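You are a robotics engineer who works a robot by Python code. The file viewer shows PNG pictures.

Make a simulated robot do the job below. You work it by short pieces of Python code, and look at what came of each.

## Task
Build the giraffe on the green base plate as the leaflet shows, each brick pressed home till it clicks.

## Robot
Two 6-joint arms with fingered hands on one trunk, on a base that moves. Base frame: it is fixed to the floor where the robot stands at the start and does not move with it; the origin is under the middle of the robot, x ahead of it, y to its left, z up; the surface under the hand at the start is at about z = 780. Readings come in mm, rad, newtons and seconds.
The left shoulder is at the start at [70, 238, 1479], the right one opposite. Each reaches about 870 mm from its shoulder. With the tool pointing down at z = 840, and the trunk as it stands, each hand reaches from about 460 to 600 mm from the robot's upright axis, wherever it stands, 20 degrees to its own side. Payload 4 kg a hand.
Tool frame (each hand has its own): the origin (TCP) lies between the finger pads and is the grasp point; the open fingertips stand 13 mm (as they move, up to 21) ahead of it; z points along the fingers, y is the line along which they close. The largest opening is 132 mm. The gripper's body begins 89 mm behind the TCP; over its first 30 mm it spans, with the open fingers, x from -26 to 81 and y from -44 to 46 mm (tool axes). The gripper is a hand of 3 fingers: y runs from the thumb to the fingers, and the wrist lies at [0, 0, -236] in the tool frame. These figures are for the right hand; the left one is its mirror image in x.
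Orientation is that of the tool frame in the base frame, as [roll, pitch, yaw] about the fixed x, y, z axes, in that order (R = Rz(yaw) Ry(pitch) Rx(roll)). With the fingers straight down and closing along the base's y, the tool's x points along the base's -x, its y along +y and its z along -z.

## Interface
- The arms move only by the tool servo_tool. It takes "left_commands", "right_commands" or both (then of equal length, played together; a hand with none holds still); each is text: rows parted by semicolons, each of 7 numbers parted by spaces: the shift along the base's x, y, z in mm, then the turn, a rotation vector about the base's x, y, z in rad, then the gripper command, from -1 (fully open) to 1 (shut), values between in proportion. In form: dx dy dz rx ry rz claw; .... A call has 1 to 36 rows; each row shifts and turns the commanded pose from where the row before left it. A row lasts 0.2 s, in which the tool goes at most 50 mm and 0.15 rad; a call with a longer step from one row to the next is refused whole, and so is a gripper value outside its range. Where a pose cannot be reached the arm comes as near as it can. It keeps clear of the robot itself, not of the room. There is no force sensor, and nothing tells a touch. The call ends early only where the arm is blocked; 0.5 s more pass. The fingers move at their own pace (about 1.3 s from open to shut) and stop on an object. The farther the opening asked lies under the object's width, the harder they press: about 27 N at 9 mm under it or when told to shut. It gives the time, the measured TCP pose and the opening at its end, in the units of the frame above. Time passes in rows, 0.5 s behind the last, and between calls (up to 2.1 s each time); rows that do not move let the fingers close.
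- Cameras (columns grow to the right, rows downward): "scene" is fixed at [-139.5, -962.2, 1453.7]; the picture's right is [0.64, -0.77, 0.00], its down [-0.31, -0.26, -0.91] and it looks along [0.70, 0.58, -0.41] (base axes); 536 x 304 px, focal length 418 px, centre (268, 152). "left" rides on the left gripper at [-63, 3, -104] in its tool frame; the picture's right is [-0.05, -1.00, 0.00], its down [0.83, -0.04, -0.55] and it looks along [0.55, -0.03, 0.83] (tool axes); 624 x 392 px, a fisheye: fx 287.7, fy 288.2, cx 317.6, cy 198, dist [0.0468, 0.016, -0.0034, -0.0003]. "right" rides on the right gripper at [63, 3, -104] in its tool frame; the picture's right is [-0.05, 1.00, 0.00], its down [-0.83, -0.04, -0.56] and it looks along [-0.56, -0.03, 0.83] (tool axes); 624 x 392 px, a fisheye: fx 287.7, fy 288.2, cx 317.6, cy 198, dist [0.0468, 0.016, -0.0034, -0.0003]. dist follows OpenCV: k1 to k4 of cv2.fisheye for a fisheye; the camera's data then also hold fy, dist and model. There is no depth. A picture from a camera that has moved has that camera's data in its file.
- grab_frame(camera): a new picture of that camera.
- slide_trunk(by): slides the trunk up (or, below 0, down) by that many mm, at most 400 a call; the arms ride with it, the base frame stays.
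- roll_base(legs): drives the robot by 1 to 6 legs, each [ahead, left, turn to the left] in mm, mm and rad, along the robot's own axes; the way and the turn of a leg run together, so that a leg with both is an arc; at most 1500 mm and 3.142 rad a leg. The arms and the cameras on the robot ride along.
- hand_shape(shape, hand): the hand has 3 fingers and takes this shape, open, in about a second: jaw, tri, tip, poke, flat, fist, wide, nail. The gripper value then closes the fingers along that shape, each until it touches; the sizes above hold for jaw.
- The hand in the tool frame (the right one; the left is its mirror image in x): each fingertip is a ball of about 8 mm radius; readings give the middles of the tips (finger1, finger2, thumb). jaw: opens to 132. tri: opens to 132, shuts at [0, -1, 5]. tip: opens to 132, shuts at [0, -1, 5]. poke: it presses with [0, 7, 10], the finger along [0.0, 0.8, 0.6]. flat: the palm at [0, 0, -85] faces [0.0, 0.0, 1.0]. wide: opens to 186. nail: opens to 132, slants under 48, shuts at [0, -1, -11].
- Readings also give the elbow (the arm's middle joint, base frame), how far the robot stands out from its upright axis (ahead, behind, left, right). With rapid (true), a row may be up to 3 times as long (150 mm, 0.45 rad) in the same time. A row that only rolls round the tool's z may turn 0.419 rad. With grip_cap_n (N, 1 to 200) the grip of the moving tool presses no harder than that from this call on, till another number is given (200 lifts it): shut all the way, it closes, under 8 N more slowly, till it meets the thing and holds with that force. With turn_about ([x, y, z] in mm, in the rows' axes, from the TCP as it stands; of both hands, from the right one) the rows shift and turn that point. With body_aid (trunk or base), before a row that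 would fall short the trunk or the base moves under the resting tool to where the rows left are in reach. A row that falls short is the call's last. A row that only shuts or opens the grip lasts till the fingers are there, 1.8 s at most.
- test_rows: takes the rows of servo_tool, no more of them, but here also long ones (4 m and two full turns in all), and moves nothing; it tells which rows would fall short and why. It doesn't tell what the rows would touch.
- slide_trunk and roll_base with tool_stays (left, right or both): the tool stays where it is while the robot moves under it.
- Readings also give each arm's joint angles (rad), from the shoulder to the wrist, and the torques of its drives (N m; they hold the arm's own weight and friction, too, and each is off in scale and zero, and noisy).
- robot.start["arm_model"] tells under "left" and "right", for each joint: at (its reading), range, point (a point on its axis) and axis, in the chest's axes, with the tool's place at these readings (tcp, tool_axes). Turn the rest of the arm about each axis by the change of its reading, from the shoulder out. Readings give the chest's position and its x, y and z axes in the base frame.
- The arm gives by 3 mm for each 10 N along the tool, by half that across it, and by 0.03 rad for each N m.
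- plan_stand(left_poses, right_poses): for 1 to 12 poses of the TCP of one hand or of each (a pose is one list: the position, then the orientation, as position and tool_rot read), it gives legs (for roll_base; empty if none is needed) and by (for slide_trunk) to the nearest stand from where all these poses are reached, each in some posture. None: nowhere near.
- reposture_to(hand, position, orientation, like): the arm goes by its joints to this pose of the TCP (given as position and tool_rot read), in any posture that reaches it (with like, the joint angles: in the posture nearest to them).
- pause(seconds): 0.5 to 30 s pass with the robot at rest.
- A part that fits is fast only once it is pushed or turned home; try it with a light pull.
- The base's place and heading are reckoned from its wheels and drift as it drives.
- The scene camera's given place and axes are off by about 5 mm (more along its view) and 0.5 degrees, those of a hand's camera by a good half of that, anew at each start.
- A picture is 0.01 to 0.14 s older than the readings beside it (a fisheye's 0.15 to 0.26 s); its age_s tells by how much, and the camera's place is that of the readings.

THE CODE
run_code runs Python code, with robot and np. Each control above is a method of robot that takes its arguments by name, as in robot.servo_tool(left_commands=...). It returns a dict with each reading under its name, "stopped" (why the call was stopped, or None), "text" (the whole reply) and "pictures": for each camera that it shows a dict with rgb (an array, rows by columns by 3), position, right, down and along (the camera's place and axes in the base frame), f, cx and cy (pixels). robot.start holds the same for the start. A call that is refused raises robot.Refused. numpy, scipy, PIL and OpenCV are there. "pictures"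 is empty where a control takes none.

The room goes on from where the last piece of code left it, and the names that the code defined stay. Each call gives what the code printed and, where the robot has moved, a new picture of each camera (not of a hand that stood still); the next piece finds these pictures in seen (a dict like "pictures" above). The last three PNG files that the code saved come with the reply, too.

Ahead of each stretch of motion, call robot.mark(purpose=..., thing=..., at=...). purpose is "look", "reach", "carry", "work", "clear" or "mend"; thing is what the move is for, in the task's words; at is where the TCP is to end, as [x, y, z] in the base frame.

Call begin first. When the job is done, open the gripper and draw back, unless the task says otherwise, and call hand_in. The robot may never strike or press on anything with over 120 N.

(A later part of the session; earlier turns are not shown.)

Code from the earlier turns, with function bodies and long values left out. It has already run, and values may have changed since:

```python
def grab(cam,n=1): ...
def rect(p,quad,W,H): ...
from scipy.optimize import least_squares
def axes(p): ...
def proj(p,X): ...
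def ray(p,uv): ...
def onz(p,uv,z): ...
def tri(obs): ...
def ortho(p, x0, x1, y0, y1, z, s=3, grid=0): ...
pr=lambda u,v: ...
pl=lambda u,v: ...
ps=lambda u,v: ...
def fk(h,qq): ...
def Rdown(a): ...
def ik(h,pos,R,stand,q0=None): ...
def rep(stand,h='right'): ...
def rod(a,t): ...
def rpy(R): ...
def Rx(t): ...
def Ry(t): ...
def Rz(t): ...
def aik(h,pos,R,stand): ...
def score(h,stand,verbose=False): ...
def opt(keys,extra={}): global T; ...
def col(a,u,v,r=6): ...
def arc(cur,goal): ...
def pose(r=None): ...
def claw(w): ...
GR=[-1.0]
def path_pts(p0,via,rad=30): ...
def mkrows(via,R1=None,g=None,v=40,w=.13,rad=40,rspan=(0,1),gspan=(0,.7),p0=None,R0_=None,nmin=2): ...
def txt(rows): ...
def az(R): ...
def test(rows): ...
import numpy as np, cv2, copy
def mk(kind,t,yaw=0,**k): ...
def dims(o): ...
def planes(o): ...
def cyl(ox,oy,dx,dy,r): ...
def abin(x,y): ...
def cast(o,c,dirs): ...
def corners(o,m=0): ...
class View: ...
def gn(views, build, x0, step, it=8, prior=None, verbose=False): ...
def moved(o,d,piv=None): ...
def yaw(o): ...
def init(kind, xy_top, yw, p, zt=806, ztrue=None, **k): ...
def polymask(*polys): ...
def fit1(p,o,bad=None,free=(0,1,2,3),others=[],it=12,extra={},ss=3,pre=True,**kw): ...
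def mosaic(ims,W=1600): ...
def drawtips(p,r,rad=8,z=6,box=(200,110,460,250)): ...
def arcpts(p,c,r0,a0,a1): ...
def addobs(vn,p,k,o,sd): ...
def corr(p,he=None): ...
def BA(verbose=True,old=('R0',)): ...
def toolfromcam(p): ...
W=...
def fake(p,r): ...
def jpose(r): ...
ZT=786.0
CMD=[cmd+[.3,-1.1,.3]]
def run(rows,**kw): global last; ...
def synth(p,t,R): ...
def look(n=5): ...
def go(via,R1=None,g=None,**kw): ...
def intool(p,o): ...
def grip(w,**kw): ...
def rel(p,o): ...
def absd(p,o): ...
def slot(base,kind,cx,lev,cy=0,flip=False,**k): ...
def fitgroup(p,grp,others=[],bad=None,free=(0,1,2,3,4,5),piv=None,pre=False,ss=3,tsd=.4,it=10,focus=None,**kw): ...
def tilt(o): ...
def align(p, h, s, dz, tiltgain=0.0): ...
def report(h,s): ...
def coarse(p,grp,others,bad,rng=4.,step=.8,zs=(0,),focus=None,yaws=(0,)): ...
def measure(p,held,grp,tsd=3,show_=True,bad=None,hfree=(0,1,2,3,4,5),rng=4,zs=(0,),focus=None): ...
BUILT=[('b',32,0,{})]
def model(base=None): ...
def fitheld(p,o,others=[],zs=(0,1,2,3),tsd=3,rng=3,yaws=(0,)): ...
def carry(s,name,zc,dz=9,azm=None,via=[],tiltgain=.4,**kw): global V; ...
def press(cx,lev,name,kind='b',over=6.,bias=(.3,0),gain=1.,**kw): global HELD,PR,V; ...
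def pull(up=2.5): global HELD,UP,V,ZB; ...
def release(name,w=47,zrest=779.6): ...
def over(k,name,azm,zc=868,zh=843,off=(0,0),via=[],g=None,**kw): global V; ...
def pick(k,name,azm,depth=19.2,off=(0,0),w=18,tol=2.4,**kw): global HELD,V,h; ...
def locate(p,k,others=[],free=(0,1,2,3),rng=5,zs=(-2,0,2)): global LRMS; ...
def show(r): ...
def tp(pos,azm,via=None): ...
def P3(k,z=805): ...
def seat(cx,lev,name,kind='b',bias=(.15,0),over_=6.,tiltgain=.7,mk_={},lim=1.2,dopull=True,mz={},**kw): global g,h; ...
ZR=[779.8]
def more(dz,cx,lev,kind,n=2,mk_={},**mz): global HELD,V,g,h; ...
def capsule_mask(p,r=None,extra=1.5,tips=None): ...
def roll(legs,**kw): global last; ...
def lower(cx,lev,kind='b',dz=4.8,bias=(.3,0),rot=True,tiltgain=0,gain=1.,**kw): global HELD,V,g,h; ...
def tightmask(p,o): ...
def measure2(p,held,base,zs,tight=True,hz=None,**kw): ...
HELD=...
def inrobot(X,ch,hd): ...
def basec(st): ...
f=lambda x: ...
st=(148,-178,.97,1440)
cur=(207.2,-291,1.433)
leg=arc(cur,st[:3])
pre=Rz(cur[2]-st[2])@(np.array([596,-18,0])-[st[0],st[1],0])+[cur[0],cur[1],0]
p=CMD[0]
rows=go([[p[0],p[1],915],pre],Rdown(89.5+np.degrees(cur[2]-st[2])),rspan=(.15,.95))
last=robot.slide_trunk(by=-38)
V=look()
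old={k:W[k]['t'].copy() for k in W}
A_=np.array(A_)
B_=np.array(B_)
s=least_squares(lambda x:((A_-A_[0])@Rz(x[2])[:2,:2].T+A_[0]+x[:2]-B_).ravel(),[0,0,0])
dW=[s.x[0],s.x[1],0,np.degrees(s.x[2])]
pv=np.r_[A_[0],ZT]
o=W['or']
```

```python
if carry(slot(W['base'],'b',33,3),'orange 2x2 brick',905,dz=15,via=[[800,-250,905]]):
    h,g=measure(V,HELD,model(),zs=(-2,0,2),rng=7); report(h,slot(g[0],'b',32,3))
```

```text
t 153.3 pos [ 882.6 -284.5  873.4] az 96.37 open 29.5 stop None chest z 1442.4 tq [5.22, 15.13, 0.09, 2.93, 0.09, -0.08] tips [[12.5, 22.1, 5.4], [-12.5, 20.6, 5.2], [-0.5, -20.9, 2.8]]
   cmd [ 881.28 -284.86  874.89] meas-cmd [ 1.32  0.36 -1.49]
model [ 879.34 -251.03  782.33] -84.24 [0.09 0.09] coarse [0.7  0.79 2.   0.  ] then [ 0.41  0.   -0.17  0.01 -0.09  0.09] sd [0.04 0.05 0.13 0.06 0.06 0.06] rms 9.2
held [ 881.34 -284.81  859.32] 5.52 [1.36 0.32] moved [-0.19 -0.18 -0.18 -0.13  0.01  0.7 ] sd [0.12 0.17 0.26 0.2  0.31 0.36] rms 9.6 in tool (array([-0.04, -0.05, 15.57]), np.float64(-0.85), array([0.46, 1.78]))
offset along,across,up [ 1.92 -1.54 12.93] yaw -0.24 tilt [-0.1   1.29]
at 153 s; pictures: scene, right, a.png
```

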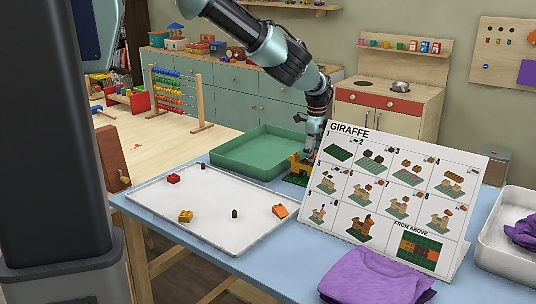

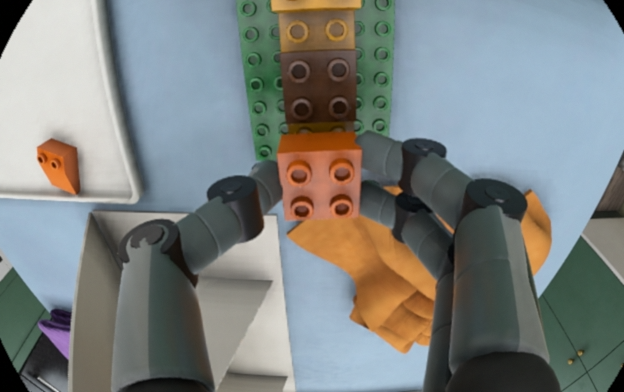

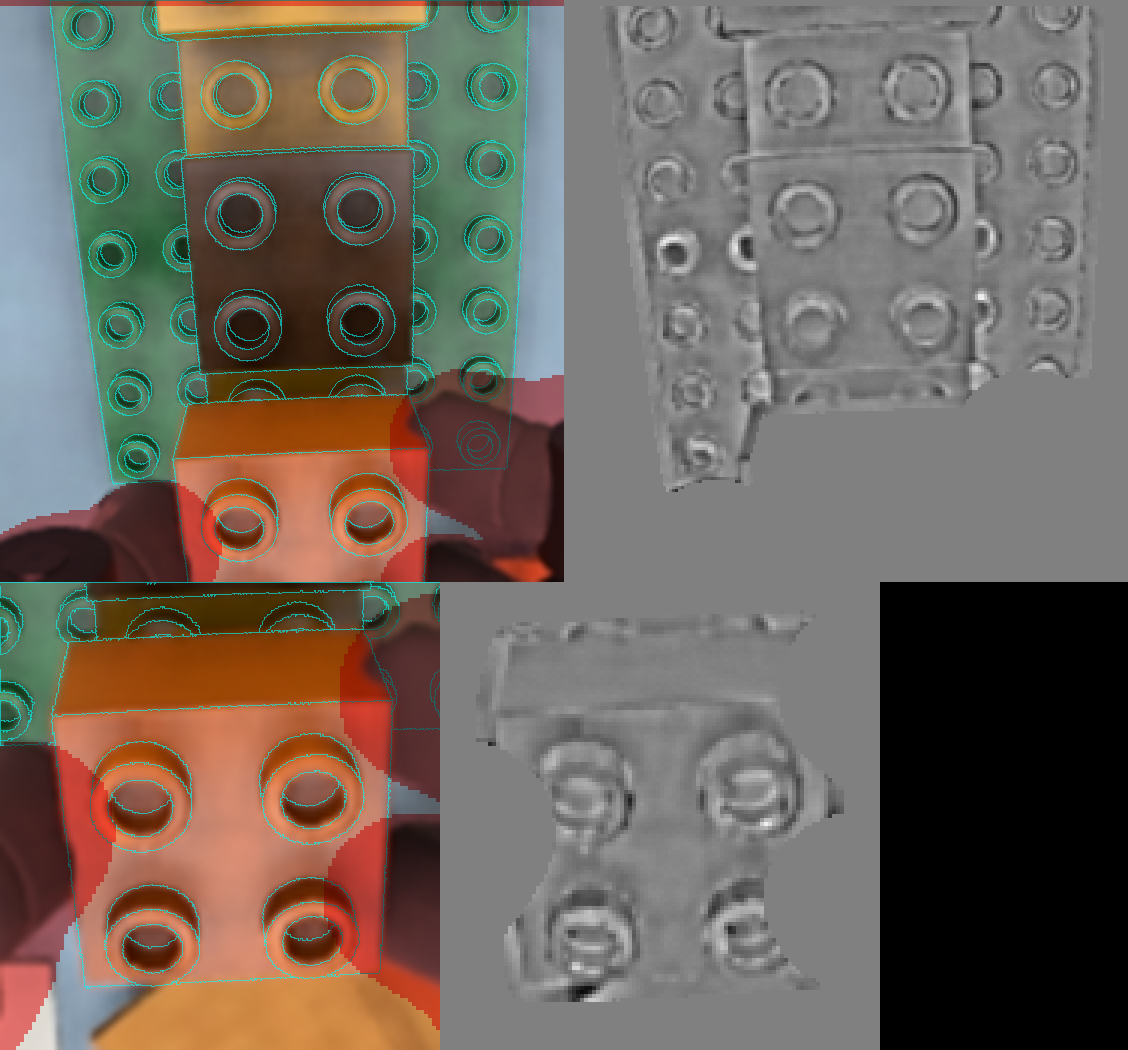

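```python
lower(32,3,'b',dz=4.8,bias=(1.3,0),tiltgain=.7)
h,g=measure2(V,HELD,g[0],(-2,0,2),tight=False); e=report(h,slot(g[0],'b',32,3))
```

```text
t 154.2 pos [ 882.1 -284.6  865.7] az 96.89 open 29.3 stop None chest z 1442.4 tq [6.1, 14.45, 0.13, 2.77, -0.06, -0.07] tips [[12.1, 20.7, 4.5], [-12.5, 20.6, 5.2], [-0.5, -20.9, 2.8]]
   cmd [ 882.5  -284.15  866.75] meas-cmd [-0.4  -0.45 -1.05]
model [ 880.74 -251.07  780.52] -84.29 [-0.01  0.12] rms 9.0
held in tool (array([-0.22, -0.13, 15.8 ]), np.float64(-0.64), array([0.61, 1.47])) sd [0.15 0.19 0.26 0.23 0.34 0.42] rms 8.7
offset along,across,up [ 1.42 -1.38  6.36] yaw 0.46 tilt [-0.35  0.4 ]
at 154 s; pictures: scene, right, a.png
```

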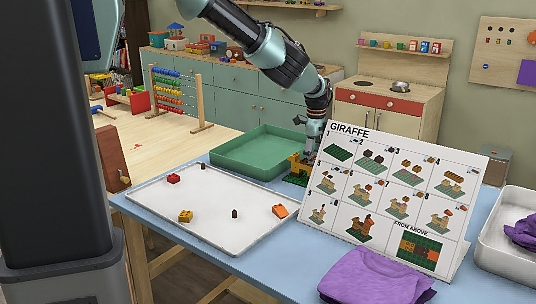

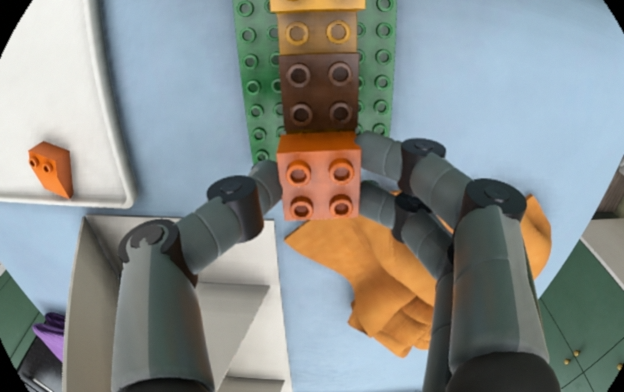

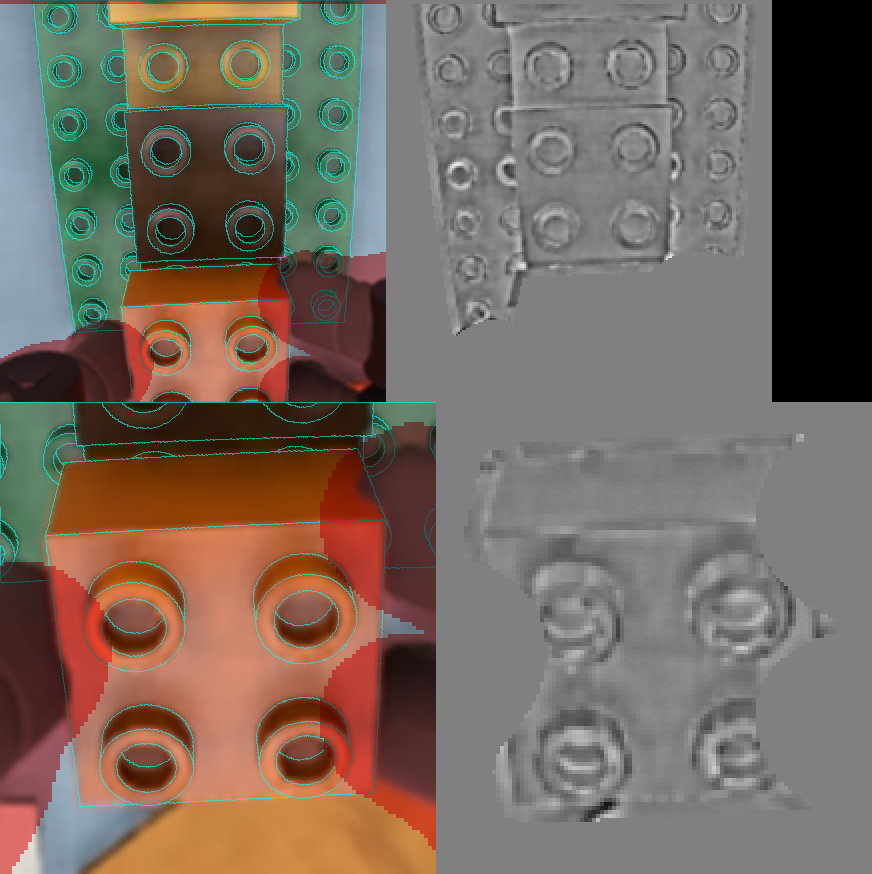

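```python
def finish(cx,lev,name,kind='b',bias=(.35,0),over_=6.,mk_={},tight=False,up=2.2,lim=.62,dz=4.3,aim=None,**kw):
    global h,g,HELD,V
    robot.mark(purpose='work',thing=name,at=(CMD[0]-[0,0,5]).tolist())
    lower(cx,lev,kind,dz=dz,bias=aim or bias,rot=False,gain=.85,**mk_)
    h,g=measure2(V,HELD,g[0],(-2,0,2),tight=tight,**kw); e=report(h,slot(g[0],kind,cx,lev,**mk_))
    if np.abs(e[:2]-bias).max()>lim: print('OFF'); return False
    return presspull(cx,lev,kind,bias,over_,mk_,tight,up,**kw)
def presspull(cx,lev,kind='b',bias=(.35,0),over_=6.,mk_={},tight=False,up=2.2,**kw):
    global h,g,HELD,V
    s=slot(g[0],kind,cx+bias[0],lev,**dict(mk_,cy=mk_.get('cy',0)+bias[1])); d=s['t']-h['t']
    HELD=rel(V,h); c=GR[0]; tot=-d[2]+over_; n=int(np.ceil((tot-1)/2.4))
    run([[d[0]*.6,d[1]*.6,-1,0,0,0,c]]+[[0,0,-(tot-1)/n,0,0,0,c]]*n); V=look()
    h,g=measure2(V,HELD,g[0],(-over_-3,-over_-1,-over_+1,-over_+3),tight=tight,hz=(0,.7,1.4),**kw); e=report(h,slot(g[0],kind,cx,lev,**mk_))
    if e[2]>.7: print('NOT HOME'); return False
    W['base']=dict(g[0],t=np.r_[g[0]['t'][:2],ZR[0]]); pull(up)
    h,g=measure2(V,HELD,W['base'],(0,1.5,3),tight=tight,hz=(-.7,0),**kw); e=report(h,slot(g[0],kind,cx,lev,**mk_)); print('lifted',g[0]['t'][2]-ZR[0]); return e[2]<.7
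ZR[0]=781.0
print(finish(32,3,'orange 2x2 brick',aim=(.55,0)))
```

```text
t 154.9 pos [ 883.  -282.7  863.7] az 96.89 open 29.3 stop None chest z 1442.4 tq [6.24, 14.31, 0.19, 2.74, -0.02, 0.05] tips [[12.1, 20.7, 4.5], [-12.5, 20.6, 5.2], [-0.5, -20.9, 2.8]]
   cmd [ 883.59 -283.3   864.69] meas-cmd [-0.59  0.6  -0.99]
model [ 880.73 -250.85  780.88] -84.23 [0.03 0.13] rms 9.0
held in tool (array([-0.31, -0.07, 15.87]), np.float64(-0.6), array([0.75, 1.32])) sd [0.14 0.2  0.25 0.21 0.35 0.4 ] rms 9.1
offset along,across,up [ 0.99 -0.24  3.87] yaw 0.47 tilt [-0.49  0.21]
OFF
False
at 155 s; pictures: scene, a.png
```

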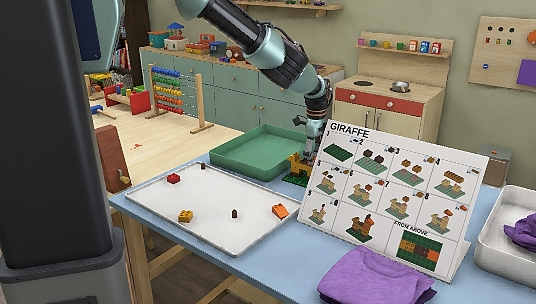

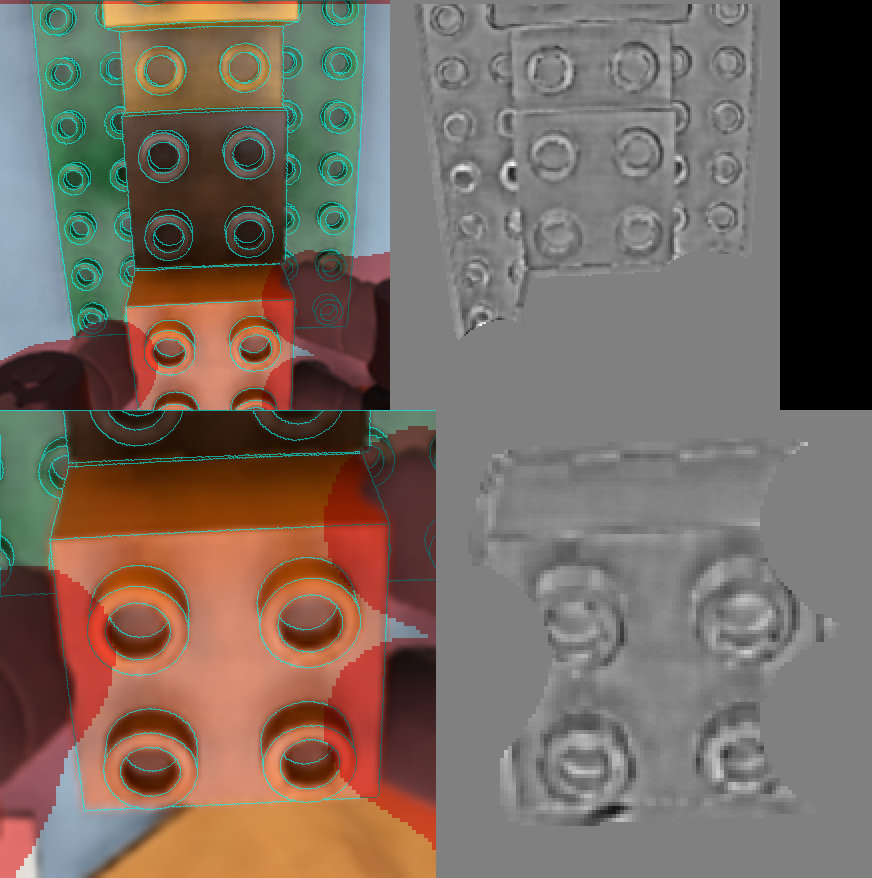

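```python
import inspect
robot.mark(purpose='work',thing='orange 2x2 brick',at=(CMD[0]-[0,0,10]).tolist())
ok=presspull(32,3); print(ok)
```

```text
t 156.2 pos [ 884.6 -282.2  859.4] az 96.89 open 29.3 stop None chest z 1442.4 tq [4.49, 10.85, 0.09, 2.43, 0.29, 0.75] tips [[11.6, 21.1, 4.0], [-12.0, 20.5, 3.6], [-0.5, -20.9, 2.8]]
   cmd [ 883.69 -282.91  854.82] meas-cmd [0.91 0.71 4.58]
model [ 880.07 -250.94  774.49] -84.09 [0.24 0.11] rms 8.8
held in tool (array([-0.66, -0.22, 15.3 ]), np.float64(-0.69), array([1.76, 1.52])) sd [0.15 0.19 0.24 0.22 0.35 0.42] rms 9.0
offset along,across,up [0.92 0.09 0.98] yaw 0.27 tilt [-1.6   0.27]
NOT HOME
False
at 156 s; pictures: scene, right, a.png
```

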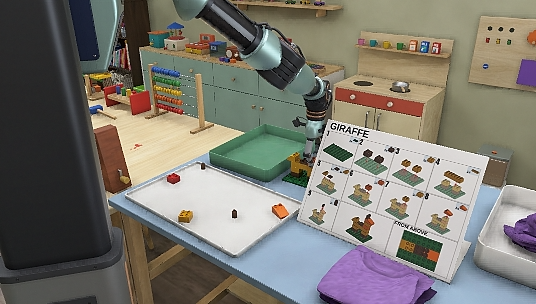

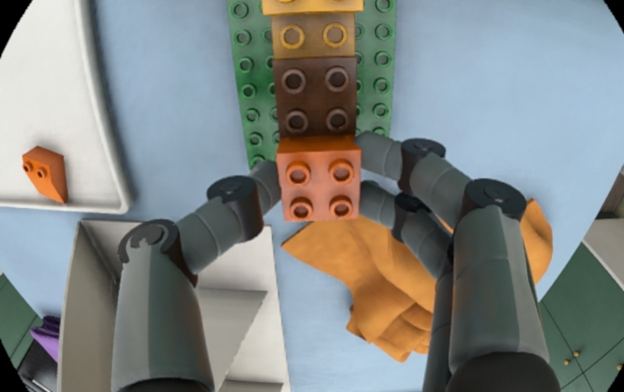

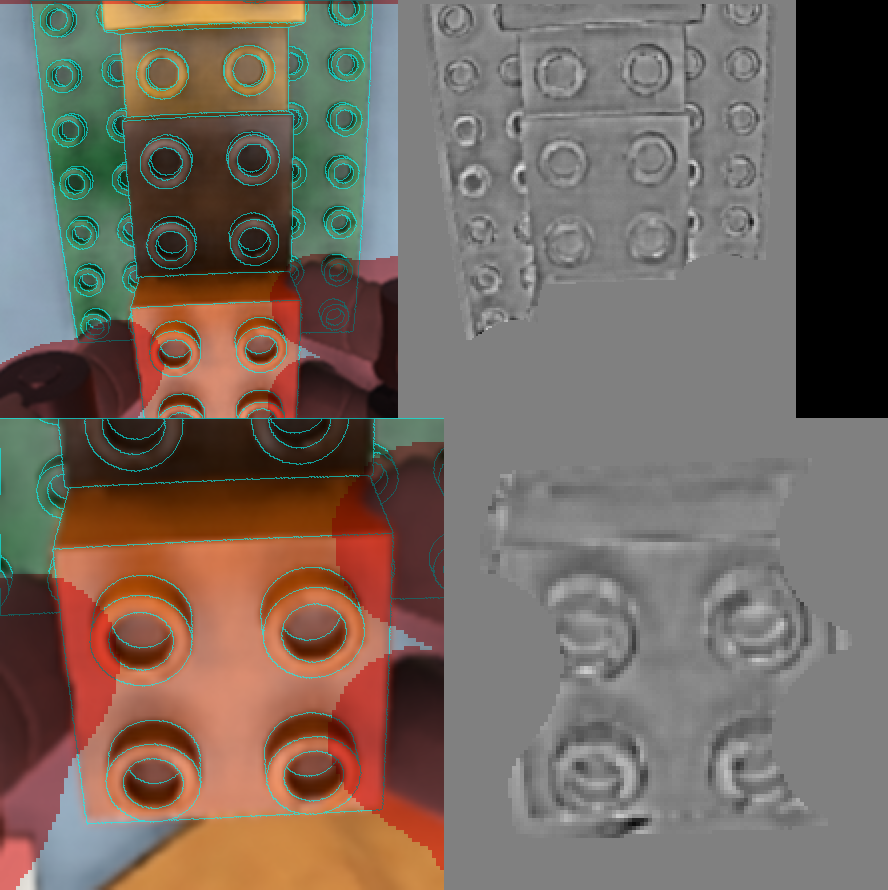

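```python
e=more(3,32,3,'b')
```

```text
t 156.8 pos [ 884.6 -282.2  859.1] az 96.83 open 29.4 stop None chest z 1442.6 tq [4.5, 8.11, 0.15, 1.71, 0.25, 0.78] tips [[11.6, 21.1, 4.0], [-12.0, 20.5, 3.6], [-0.5, -20.9, 2.8]]
   cmd [ 883.69 -282.91  851.82] meas-cmd [0.91 0.71 7.28]
model [ 880.35 -250.9   773.27] -84.16 [0.02 0.12] coarse [ 0.  0. -1.  0.] then [ 0.28  0.03 -0.22 -0.07 -0.01 -0.22] sd [0.04 0.04 0.11 0.05 0.05 0.05] rms 8.7
held [ 883.66 -283.48  836.72] 5.96 [0.33 1.31] moved [-0.23  0.07  0.2  -0.13  0.46  0.25] sd [0.13 0.17 0.22 0.21 0.32 0.36] rms 9.1 in tool (array([-0.57, -0.43, 15.1 ]), np.float64(-0.82), array([1.27, 1.72]))
offset along,across,up [ 0.88 -0.06 -0.62] yaw 0.12 tilt [-1.15  0.43]
at 157 s; pictures: scene, a.png
```

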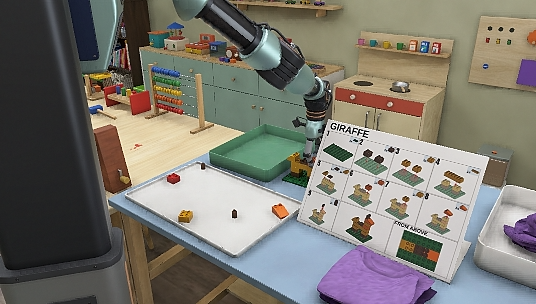

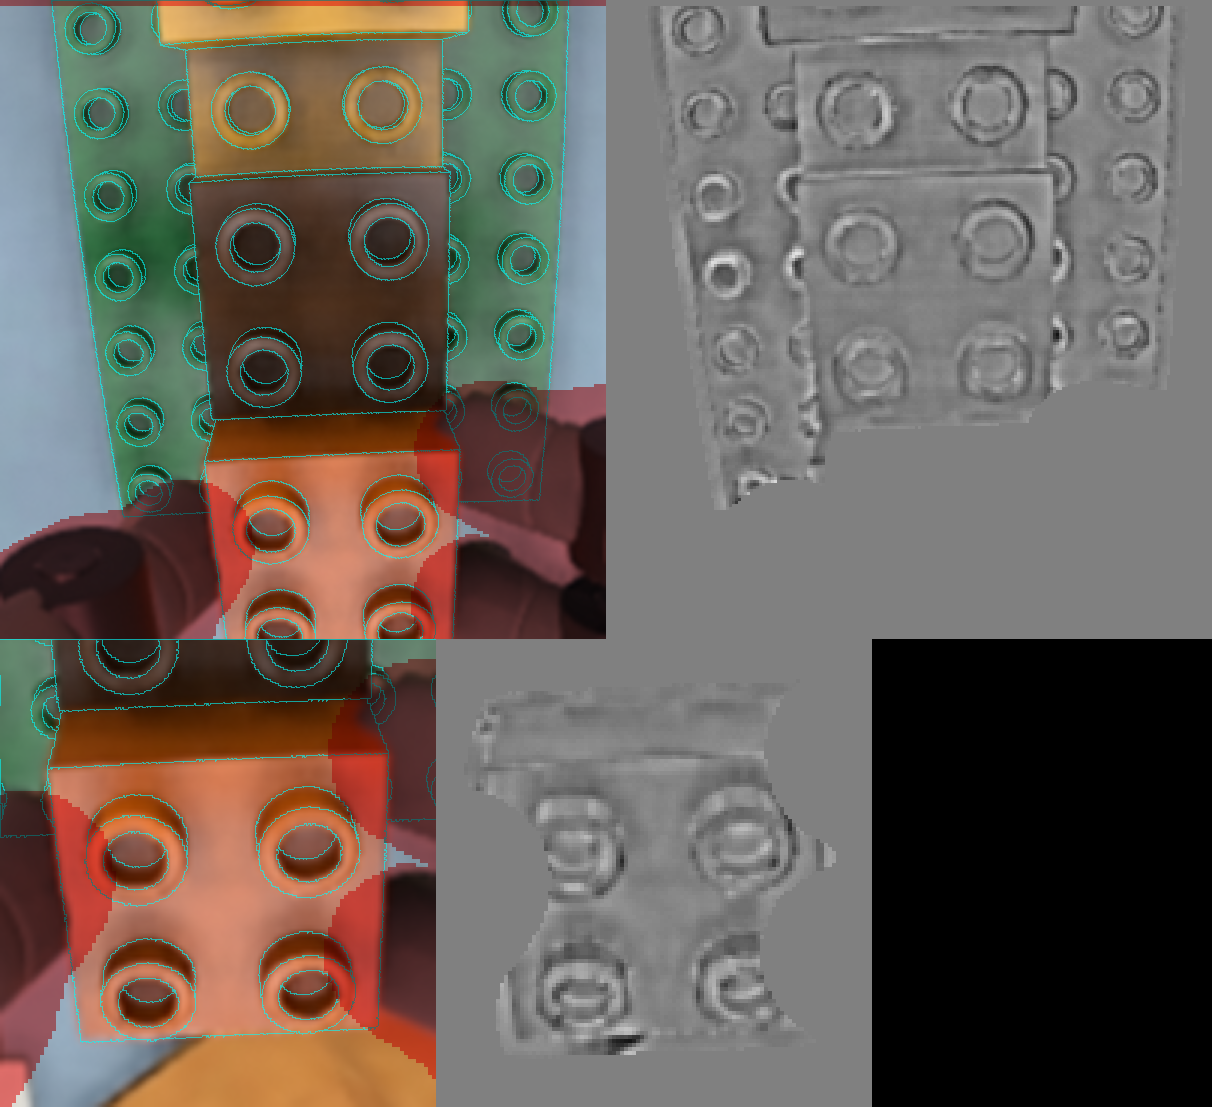

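```python
W['base']=dict(g[0],t=np.r_[g[0]['t'][:2],ZR[0]]); pull(2.2)
h,g=measure2(V,HELD,W['base'],(0,1.5,3),tight=False,hz=(-.7,0)); e=report(h,slot(g[0],'b',32,3)); print('lifted',g[0]['t'][2]-ZR[0])
```

```text
give 7.729260263066749
t 157.8 pos [ 884.3 -282.3  862.1] az 96.77 open 29.2 stop None chest z 1441.7 tq [6.55, 14.58, 0.15, 3.35, -0.02, -0.07] tips [[12.0, 21.0, 5.1], [-11.9, 20.8, 4.7], [-0.5, -20.9, 2.8]]
   cmd [ 883.69 -282.91  862.35] meas-cmd [ 0.61  0.61 -0.25]
model [ 879.87 -251.87  782.71] -84.07 [0.38 0.91] rms 8.8
held in tool (array([-0.34, -0.34, 15.56]), np.float64(-0.71), array([1.8 , 1.62])) sd [0.15 0.19 0.25 0.21 0.36 0.41] rms 9.4
offset along,across,up [ 0.54  0.01 -0.4 ] yaw 0.16 tilt [-0.88  0.11]
lifted 1.7116812955027854
at 158 s; pictures: scene, right, a.png
```

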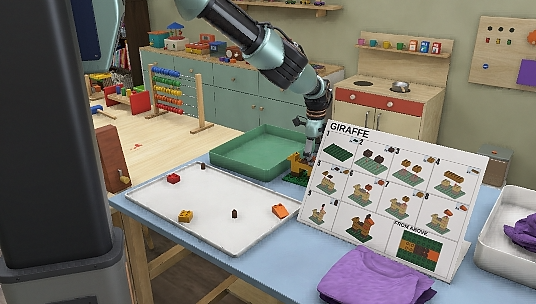

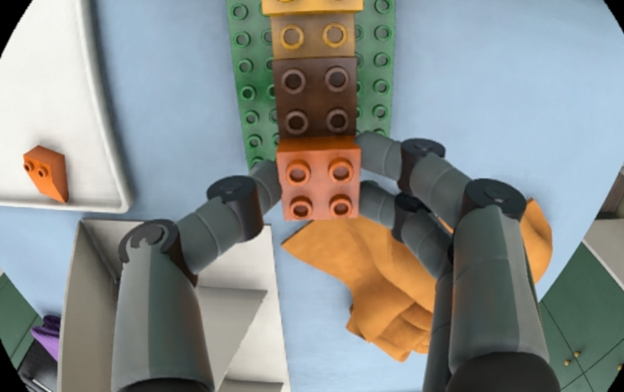

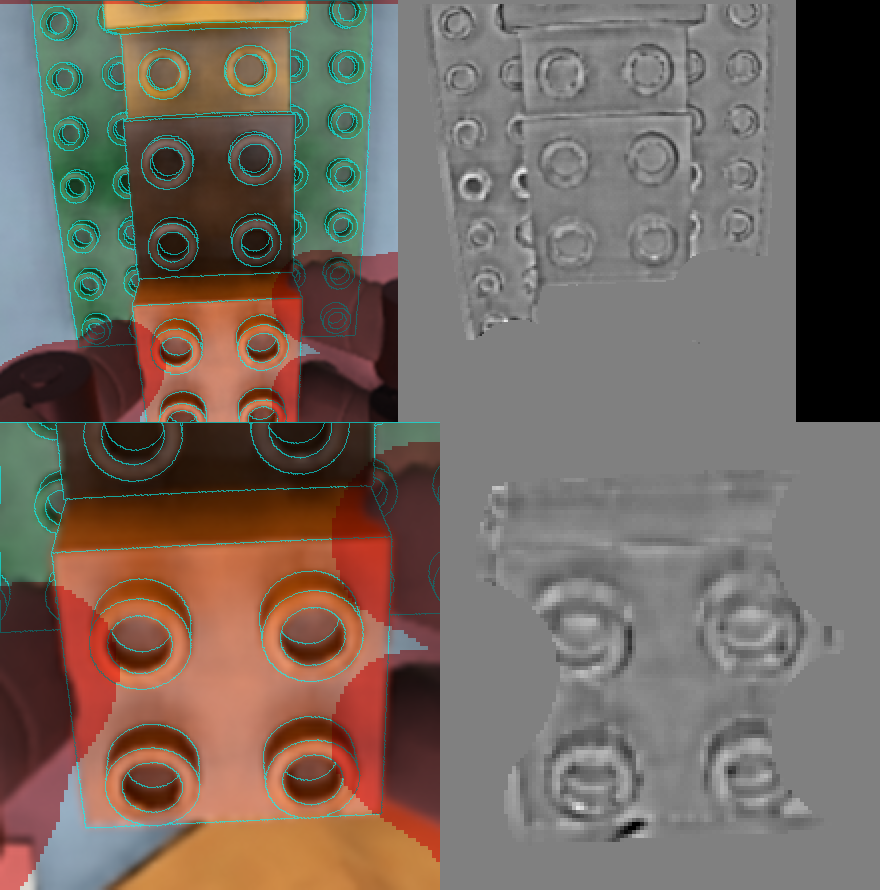

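```python
release('orange 2x2 brick',zrest=ZR[0]); BUILT.append(('b',32,3,{}))
ok=over('y1','yellow 2x2 brick',31,zc=897,zh=843,off=(.8,0),g=claw(50),via=[[800,-250,897]])
print(ok)
if ok: o=locate(V,'y1',rng=6)
```

```text
t 159.5 pos [ 882.2 -282.4  860. ] az 96.83 open 47.7 stop None chest z 1441.8 tq [5.76, 14.83, 0.15, 2.93, 0.01, 0.03] tips [[12.1, 32.0, 5.1], [-11.2, 31.5, 5.0], [0.0, -32.1, 4.2]]
   cmd [ 883.69 -282.91  860.34] meas-cmd [-1.49  0.51 -0.34]
t 163.9 pos [ 457.3 -137.4  842.1] az 30.83 open 49.5 stop None chest z 1442.7 tq [-1.27, 0.22, 0.15, 6.07, 0.02, 0.05] tips [[12.0, 31.8, 4.6], [-12.2, 31.8, 4.3], [0.3, -33.0, 4.2]]
   cmd [ 457.62 -137.91  843.  ] meas-cmd [-0.32  0.51 -0.9 ]
True
y1 [ 460.87 -137.32  785.74] 31.07 moved [ 2.57  0.17 -0.26] sd [0.17 0.11 0.46 0.32] rms 7.8 in tool (array([ 3.08,  0.74, 57.27]), np.float64(0.3), array([0.02, 0.42]))
at 164 s; pictures: scene, right, c.png
```

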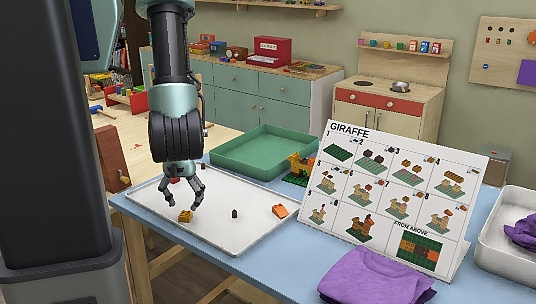

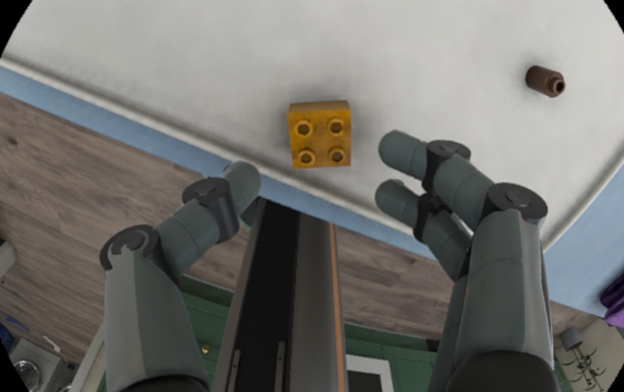

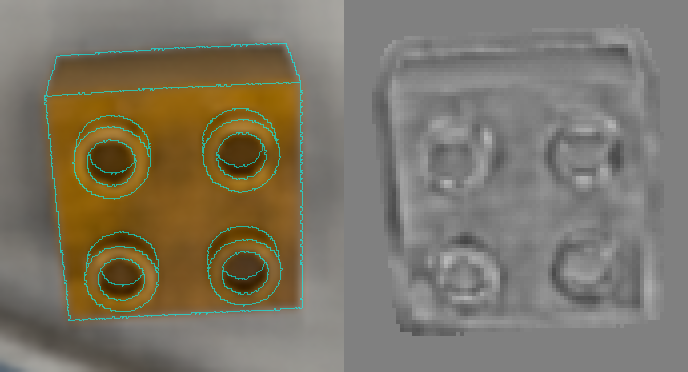

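```python
o=W['y1']; R1=Rdown(31); tgt=o['t']+[0,0,16.5]-R1@[.8,0,0]
im=V['rgb'].copy().astype(np.uint8); S=4
im=cv2.resize(im,None,fx=S,fy=S,interpolation=cv2.INTER_CUBIC)
th=np.linspace(0,6.283,40)
for c in last['right_fingertips']:
    X=tgt+R1@np.array(c)
    for z,col in [(X[2],(255,0,0)),(787,(0,0,255))]:
        P=np.c_[X[0]+9*np.cos(th),X[1]+9*np.sin(th),np.full(40,z)]
        cv2.polylines(im,[np.int32((proj(V,P)+.5)*S)],True,col,1)
from PIL import Image
Image.fromarray(im[80*S:260*S,190*S:440*S]).save('d.png')
```

```text
at 164 s; pictures: d.png
```

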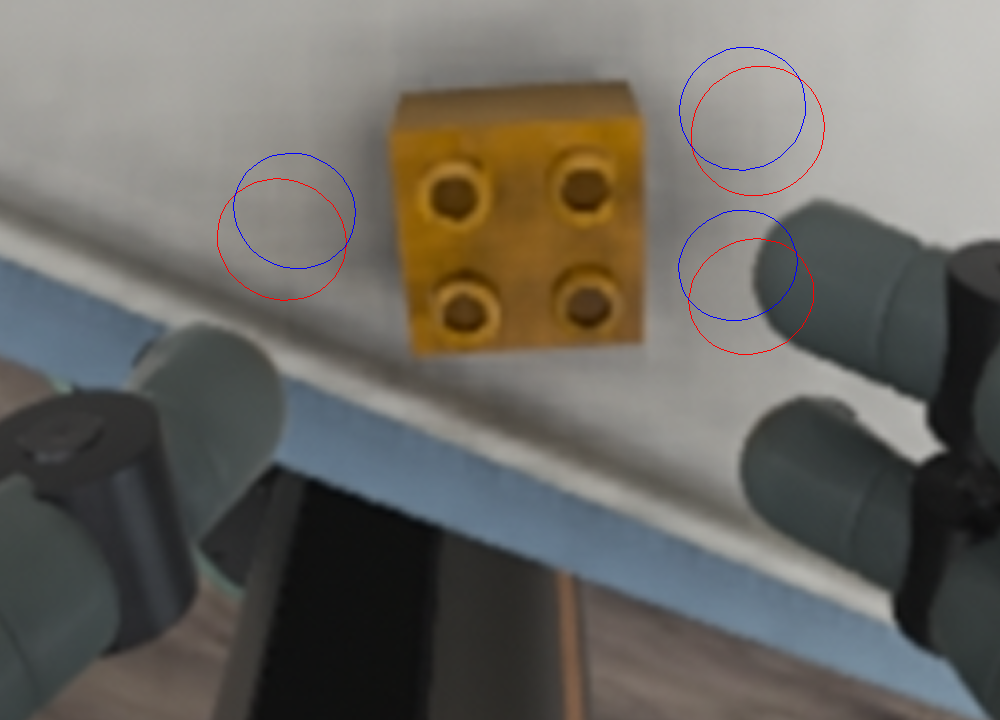

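```python
ok=pick('y1','yellow 2x2 brick',31,depth=16.5,off=(.8,0)); print(ok)
```

```text
t 165.3 pos [ 461.8 -136.8  802.3] az 31.34 open 49.5 stop None chest z 1442.7 tq [-1.93, -0.47, 0.19, 5.98, -0.05, 0.06] tips [[12.0, 31.8, 4.6], [-12.2, 31.8, 4.3], [0.3, -33.0, 4.2]]
   cmd [ 460.19 -137.73  802.24] meas-cmd [1.61 0.93 0.06]
y1 [ 459.98 -137.36  786.18] 31.12 moved [-0.89 -0.04  0.44] sd [0.17 0.11 0.33 0.27] rms 8.3 in tool (array([ 0.05, -0.41, 16.06]), np.float64(-0.15), array([-0.11, -0.05]))
t 166.4 pos [ 461.5 -137.   802.5] az 31.34 open 29.6 stop None chest z 1442.7 tq [-1.3, -0.05, 0.16, 5.87, 0.0, 0.0] tips [[12.0, 21.6, 4.0], [-11.9, 22.1, 4.7], [0.2, -20.5, 3.6]]
   cmd [ 460.19 -137.73  802.24] meas-cmd [1.31 0.73 0.26]
held (array([ 0.34,  0.52, 15.02]), np.float64(-0.18), array([0.42, 0.06])) sd [0.24 0.2  0.39 0.37 0.59 0.49] rms 7.2
True
at 166 s; pictures: scene, right, c.png, b.png
```

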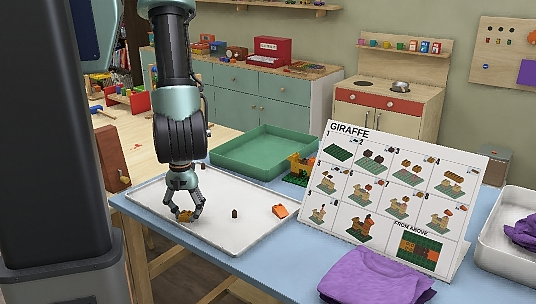

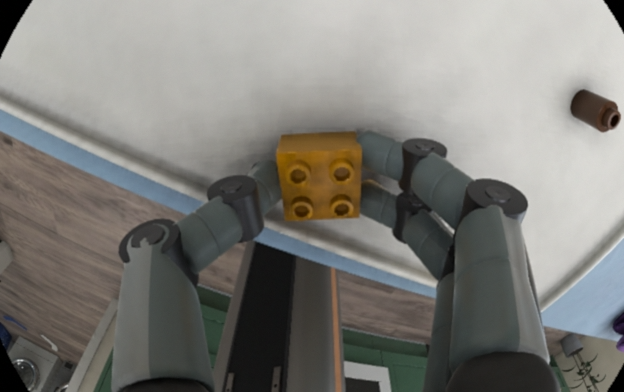

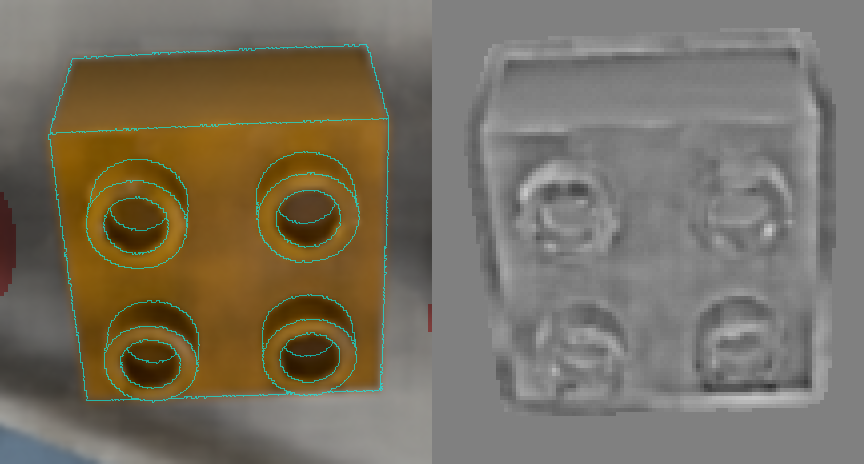

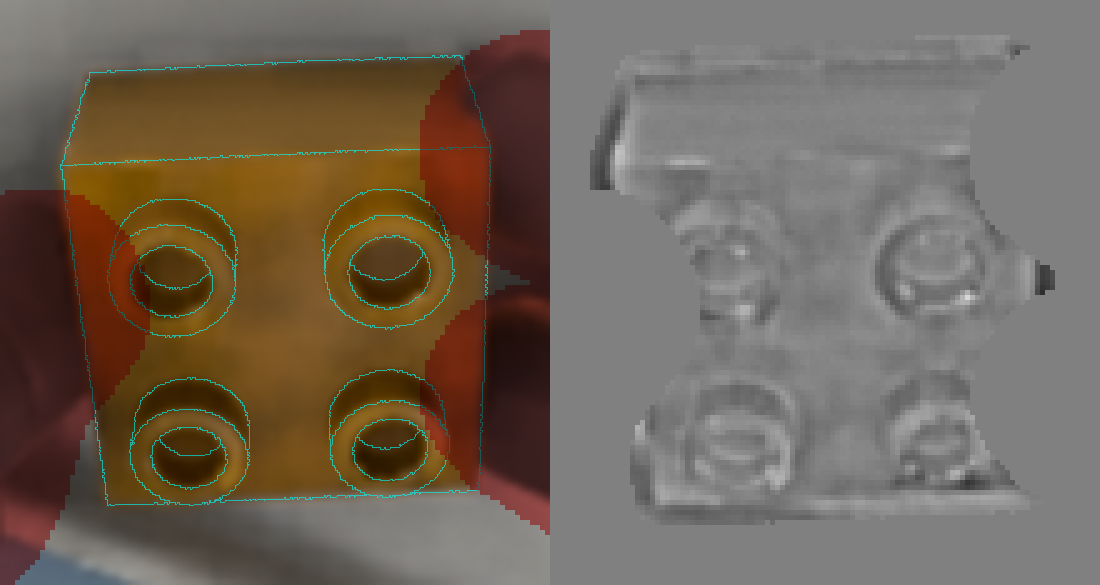

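```python
s=slot(W['base'],'b',32,4)
ok=carry(s,'yellow 2x2 brick',905,dz=10,via=[[800,-260,905]]); print(ok)
if ok:
    h,g=measure(V,HELD,model(),zs=(-2,0,2),rng=4); e=report(h,slot(g[0],'b',32,4))
```

```text
t 171.3 pos [ 884.1 -285.3  889.2] az 95.74 open 29.3 stop None chest z 1442.3 tq [5.2, 15.38, 0.16, 2.8, 0.09, -0.04] tips [[12.0, 21.6, 4.0], [-11.9, 22.1, 4.7], [0.2, -20.5, 3.6]]
   cmd [ 882.69 -284.14  889.22] meas-cmd [ 1.41 -1.16 -0.02]
True
model [ 879.06 -249.89  782.12] -84.11 [0.1  0.07] coarse [-0.49  1.67  2.    0.  ] then [-0.32  0.31 -0.88 -0.04 -0.07  0.1 ] sd [0.05 0.06 0.16 0.07 0.07 0.07] rms 8.2
held [ 883.03 -283.79  874.27] 95.52 [0.93 0.08] moved [-0.13 -0.16  0.07  0.   -0.14  0.85] sd [0.13 0.15 0.23 0.2  0.29 0.37] rms 8.9 in tool (array([ 0.19,  0.37, 14.95]), np.float64(-0.17), array([0.47, 0.93]))
offset along,across,up [2.22 0.3  8.92] yaw -0.37 tilt [0.07 0.83]
at 171 s; pictures: scene, right, a.png
```

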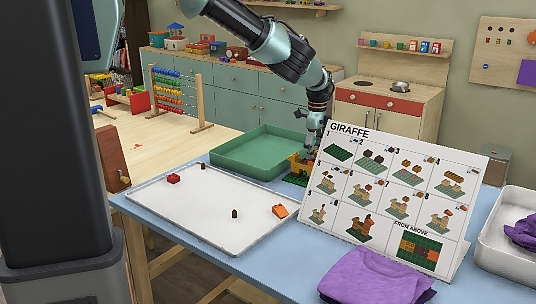

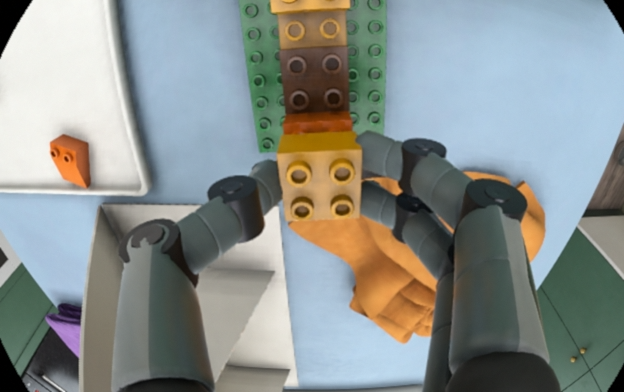

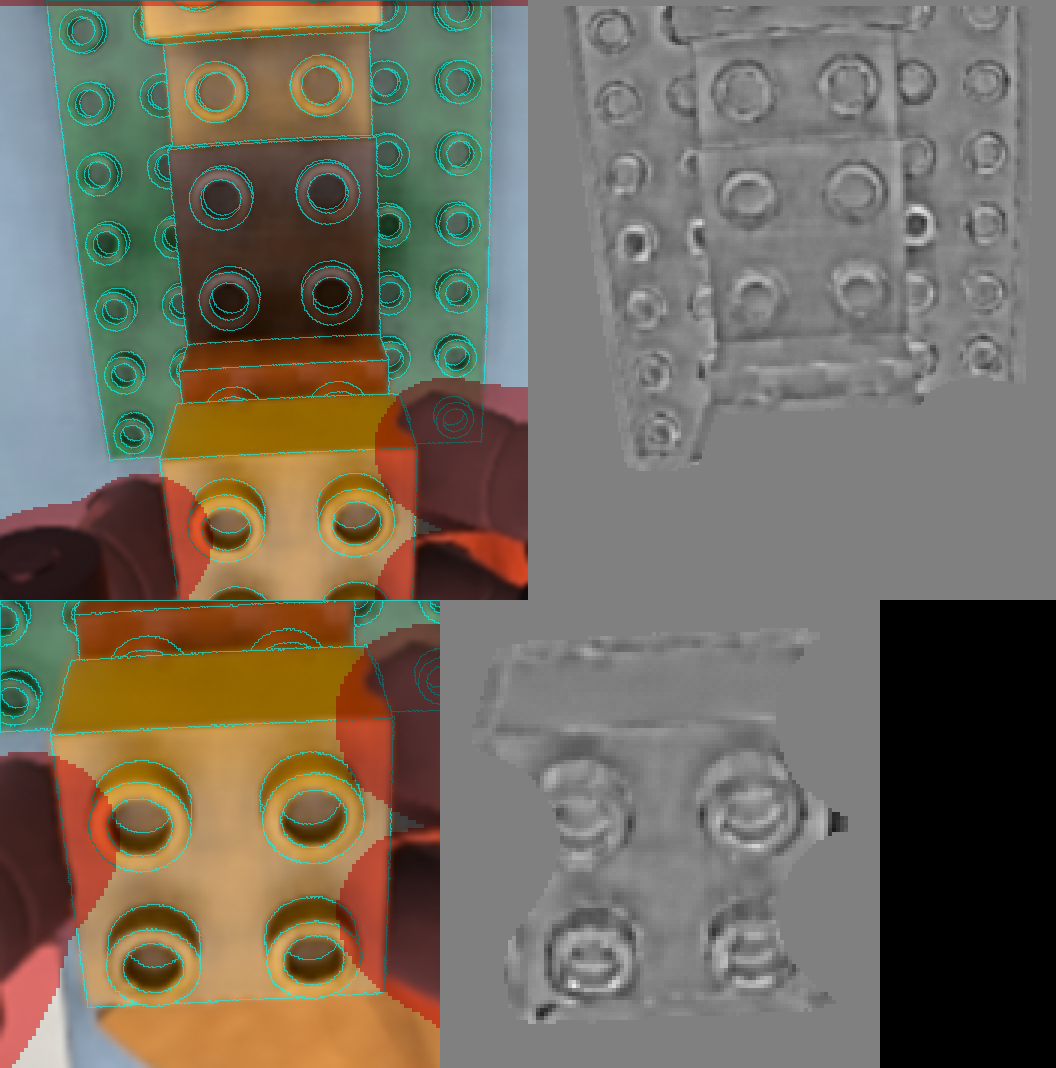

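```python
robot.mark(purpose='carry',thing='yellow 2x2 brick',at=(CMD[0]-[0,0,4.3]).tolist())
lower(32,4,'b',dz=4.6,bias=(.4,0),tiltgain=.5,gain=.9)
h,g=measure2(V,HELD,g[0],(-2,0,2),tight=False); e=report(h,slot(g[0],'b',32,4))
```

```text
t 172.2 pos [ 881.8 -281.2  883.8] az 96.37 open 29.3 stop None chest z 1442.3 tq [5.15, 15.52, 0.14, 2.84, 0.05, 0.08] tips [[12.0, 21.6, 4.0], [-11.9, 22.1, 4.7], [0.2, -20.5, 3.6]]
   cmd [ 882.1  -282.36  884.9 ] meas-cmd [-0.3   1.16 -1.1 ]
model [ 879.78 -251.36  781.28] -83.98 [-0.2   0.21] rms 8.5
held in tool (array([ 0.11,  0.28, 14.94]), np.float64(-0.27), array([0.66, 1.16])) sd [0.14 0.18 0.25 0.21 0.31 0.4 ] rms 9.3
offset along,across,up [-0.75 -0.27  5.36] yaw 0.01 tilt [-0.14  0.82]
at 172 s; pictures: scene, right, a.png
```

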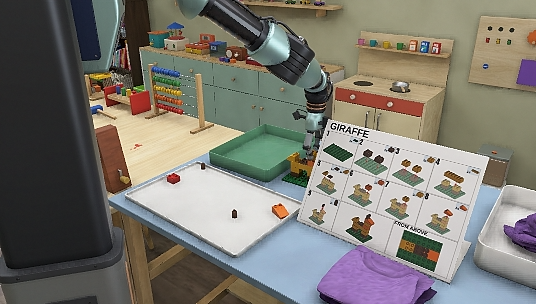

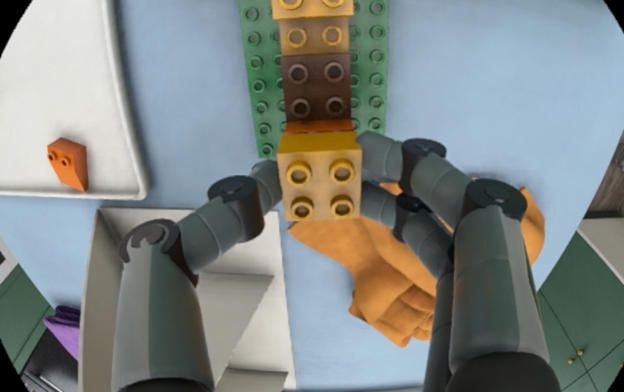

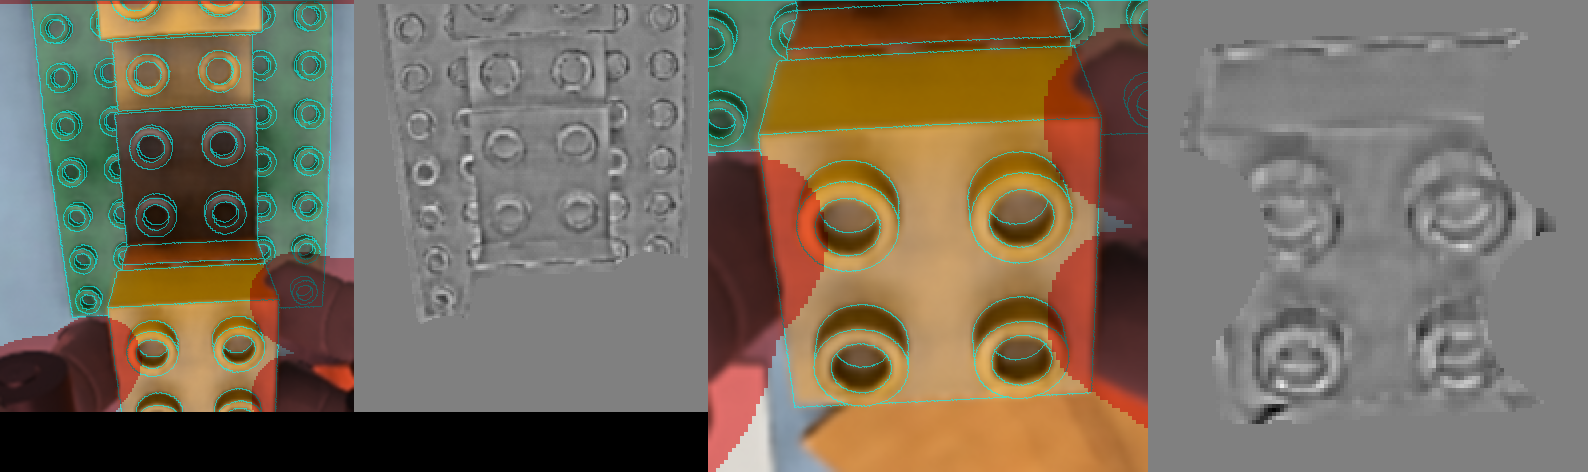

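```python
ok=finish(32,4,'yellow 2x2 brick',bias=(.4,0),over_=7.5,lim=.65); print(ok)
```

```text
t 172.8 pos [ 882.6 -282.7  883.8] az 96.26 open 29.3 stop None chest z 1442.3 tq [5.06, 15.01, 0.17, 2.97, 0.0, 0.03] tips [[12.0, 21.6, 4.0], [-11.9, 22.1, 4.7], [0.2, -20.5, 3.6]]
   cmd [ 882.43 -283.32  883.84] meas-cmd [ 0.17  0.62 -0.04]
model [ 879.52 -250.98  780.89] -84.08 [0.12 0.07] rms 9.0
held in tool (array([ 0.3 ,  0.25, 14.76]), np.float64(-0.3), array([0.48, 1.3 ])) sd [0.14 0.16 0.24 0.2  0.29 0.39] rms 9.7
offset along,across,up [ 0.16 -0.27  4.96] yaw -0.00 tilt [-0.09  0.71]
t 174.4 pos [ 883.8 -282.9  877.5] az 96.49 open 29.3 stop None chest z 1441.9 tq [3.34, 9.6, 0.11, 0.73, -0.14, 0.26] tips [[12.0, 21.6, 4.0], [-12.2, 21.7, 4.3], [0.2, -20.5, 3.6]]
   cmd [ 882.6  -283.44  871.38] meas-cmd [1.2  0.54 6.12]
model [ 879.49 -250.97  774.46] -84.03 [0.05 0.07] rms 8.6
held in tool (array([ 0.43,  0.31, 13.69]), np.float64(-0.17), array([0.86, 1.03])) sd [0.13 0.18 0.23 0.19 0.33 0.38] rms 9.3
offset along,across,up [0.21 0.13 0.01] yaw 0.23 tilt [-0.5   0.17]
give 6.5432305921364105
t 175.4 pos [ 881.9 -283.5  879. ] az 96.14 open 29.3 stop None chest z 1442.3 tq [6.05, 14.89, 0.17, 2.52, -0.04, -0.1] tips [[11.9, 21.1, 4.6], [-12.2, 21.7, 4.3], [0.2, -20.5, 3.6]]
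   cmd [ 882.6  -283.44  880.73] meas-cmd [-0.7  -0.06 -1.73]
model [ 878.91 -251.5   782.97] -84.32 [0.47 0.36] rms 8.1
held in tool (array([ 0.25,  0.11, 14.54]), np.float64(-0.3), array([1.18, 1.4 ])) sd [0.14 0.2  0.25 0.21 0.36 0.4 ] rms 9.2
offset along,across,up [ 0.3   0.   -0.16] yaw 0.17 tilt [-0.65  0.45]
lifted 1.9739501567548814
True
at 175 s; pictures: scene, right, a.png
```

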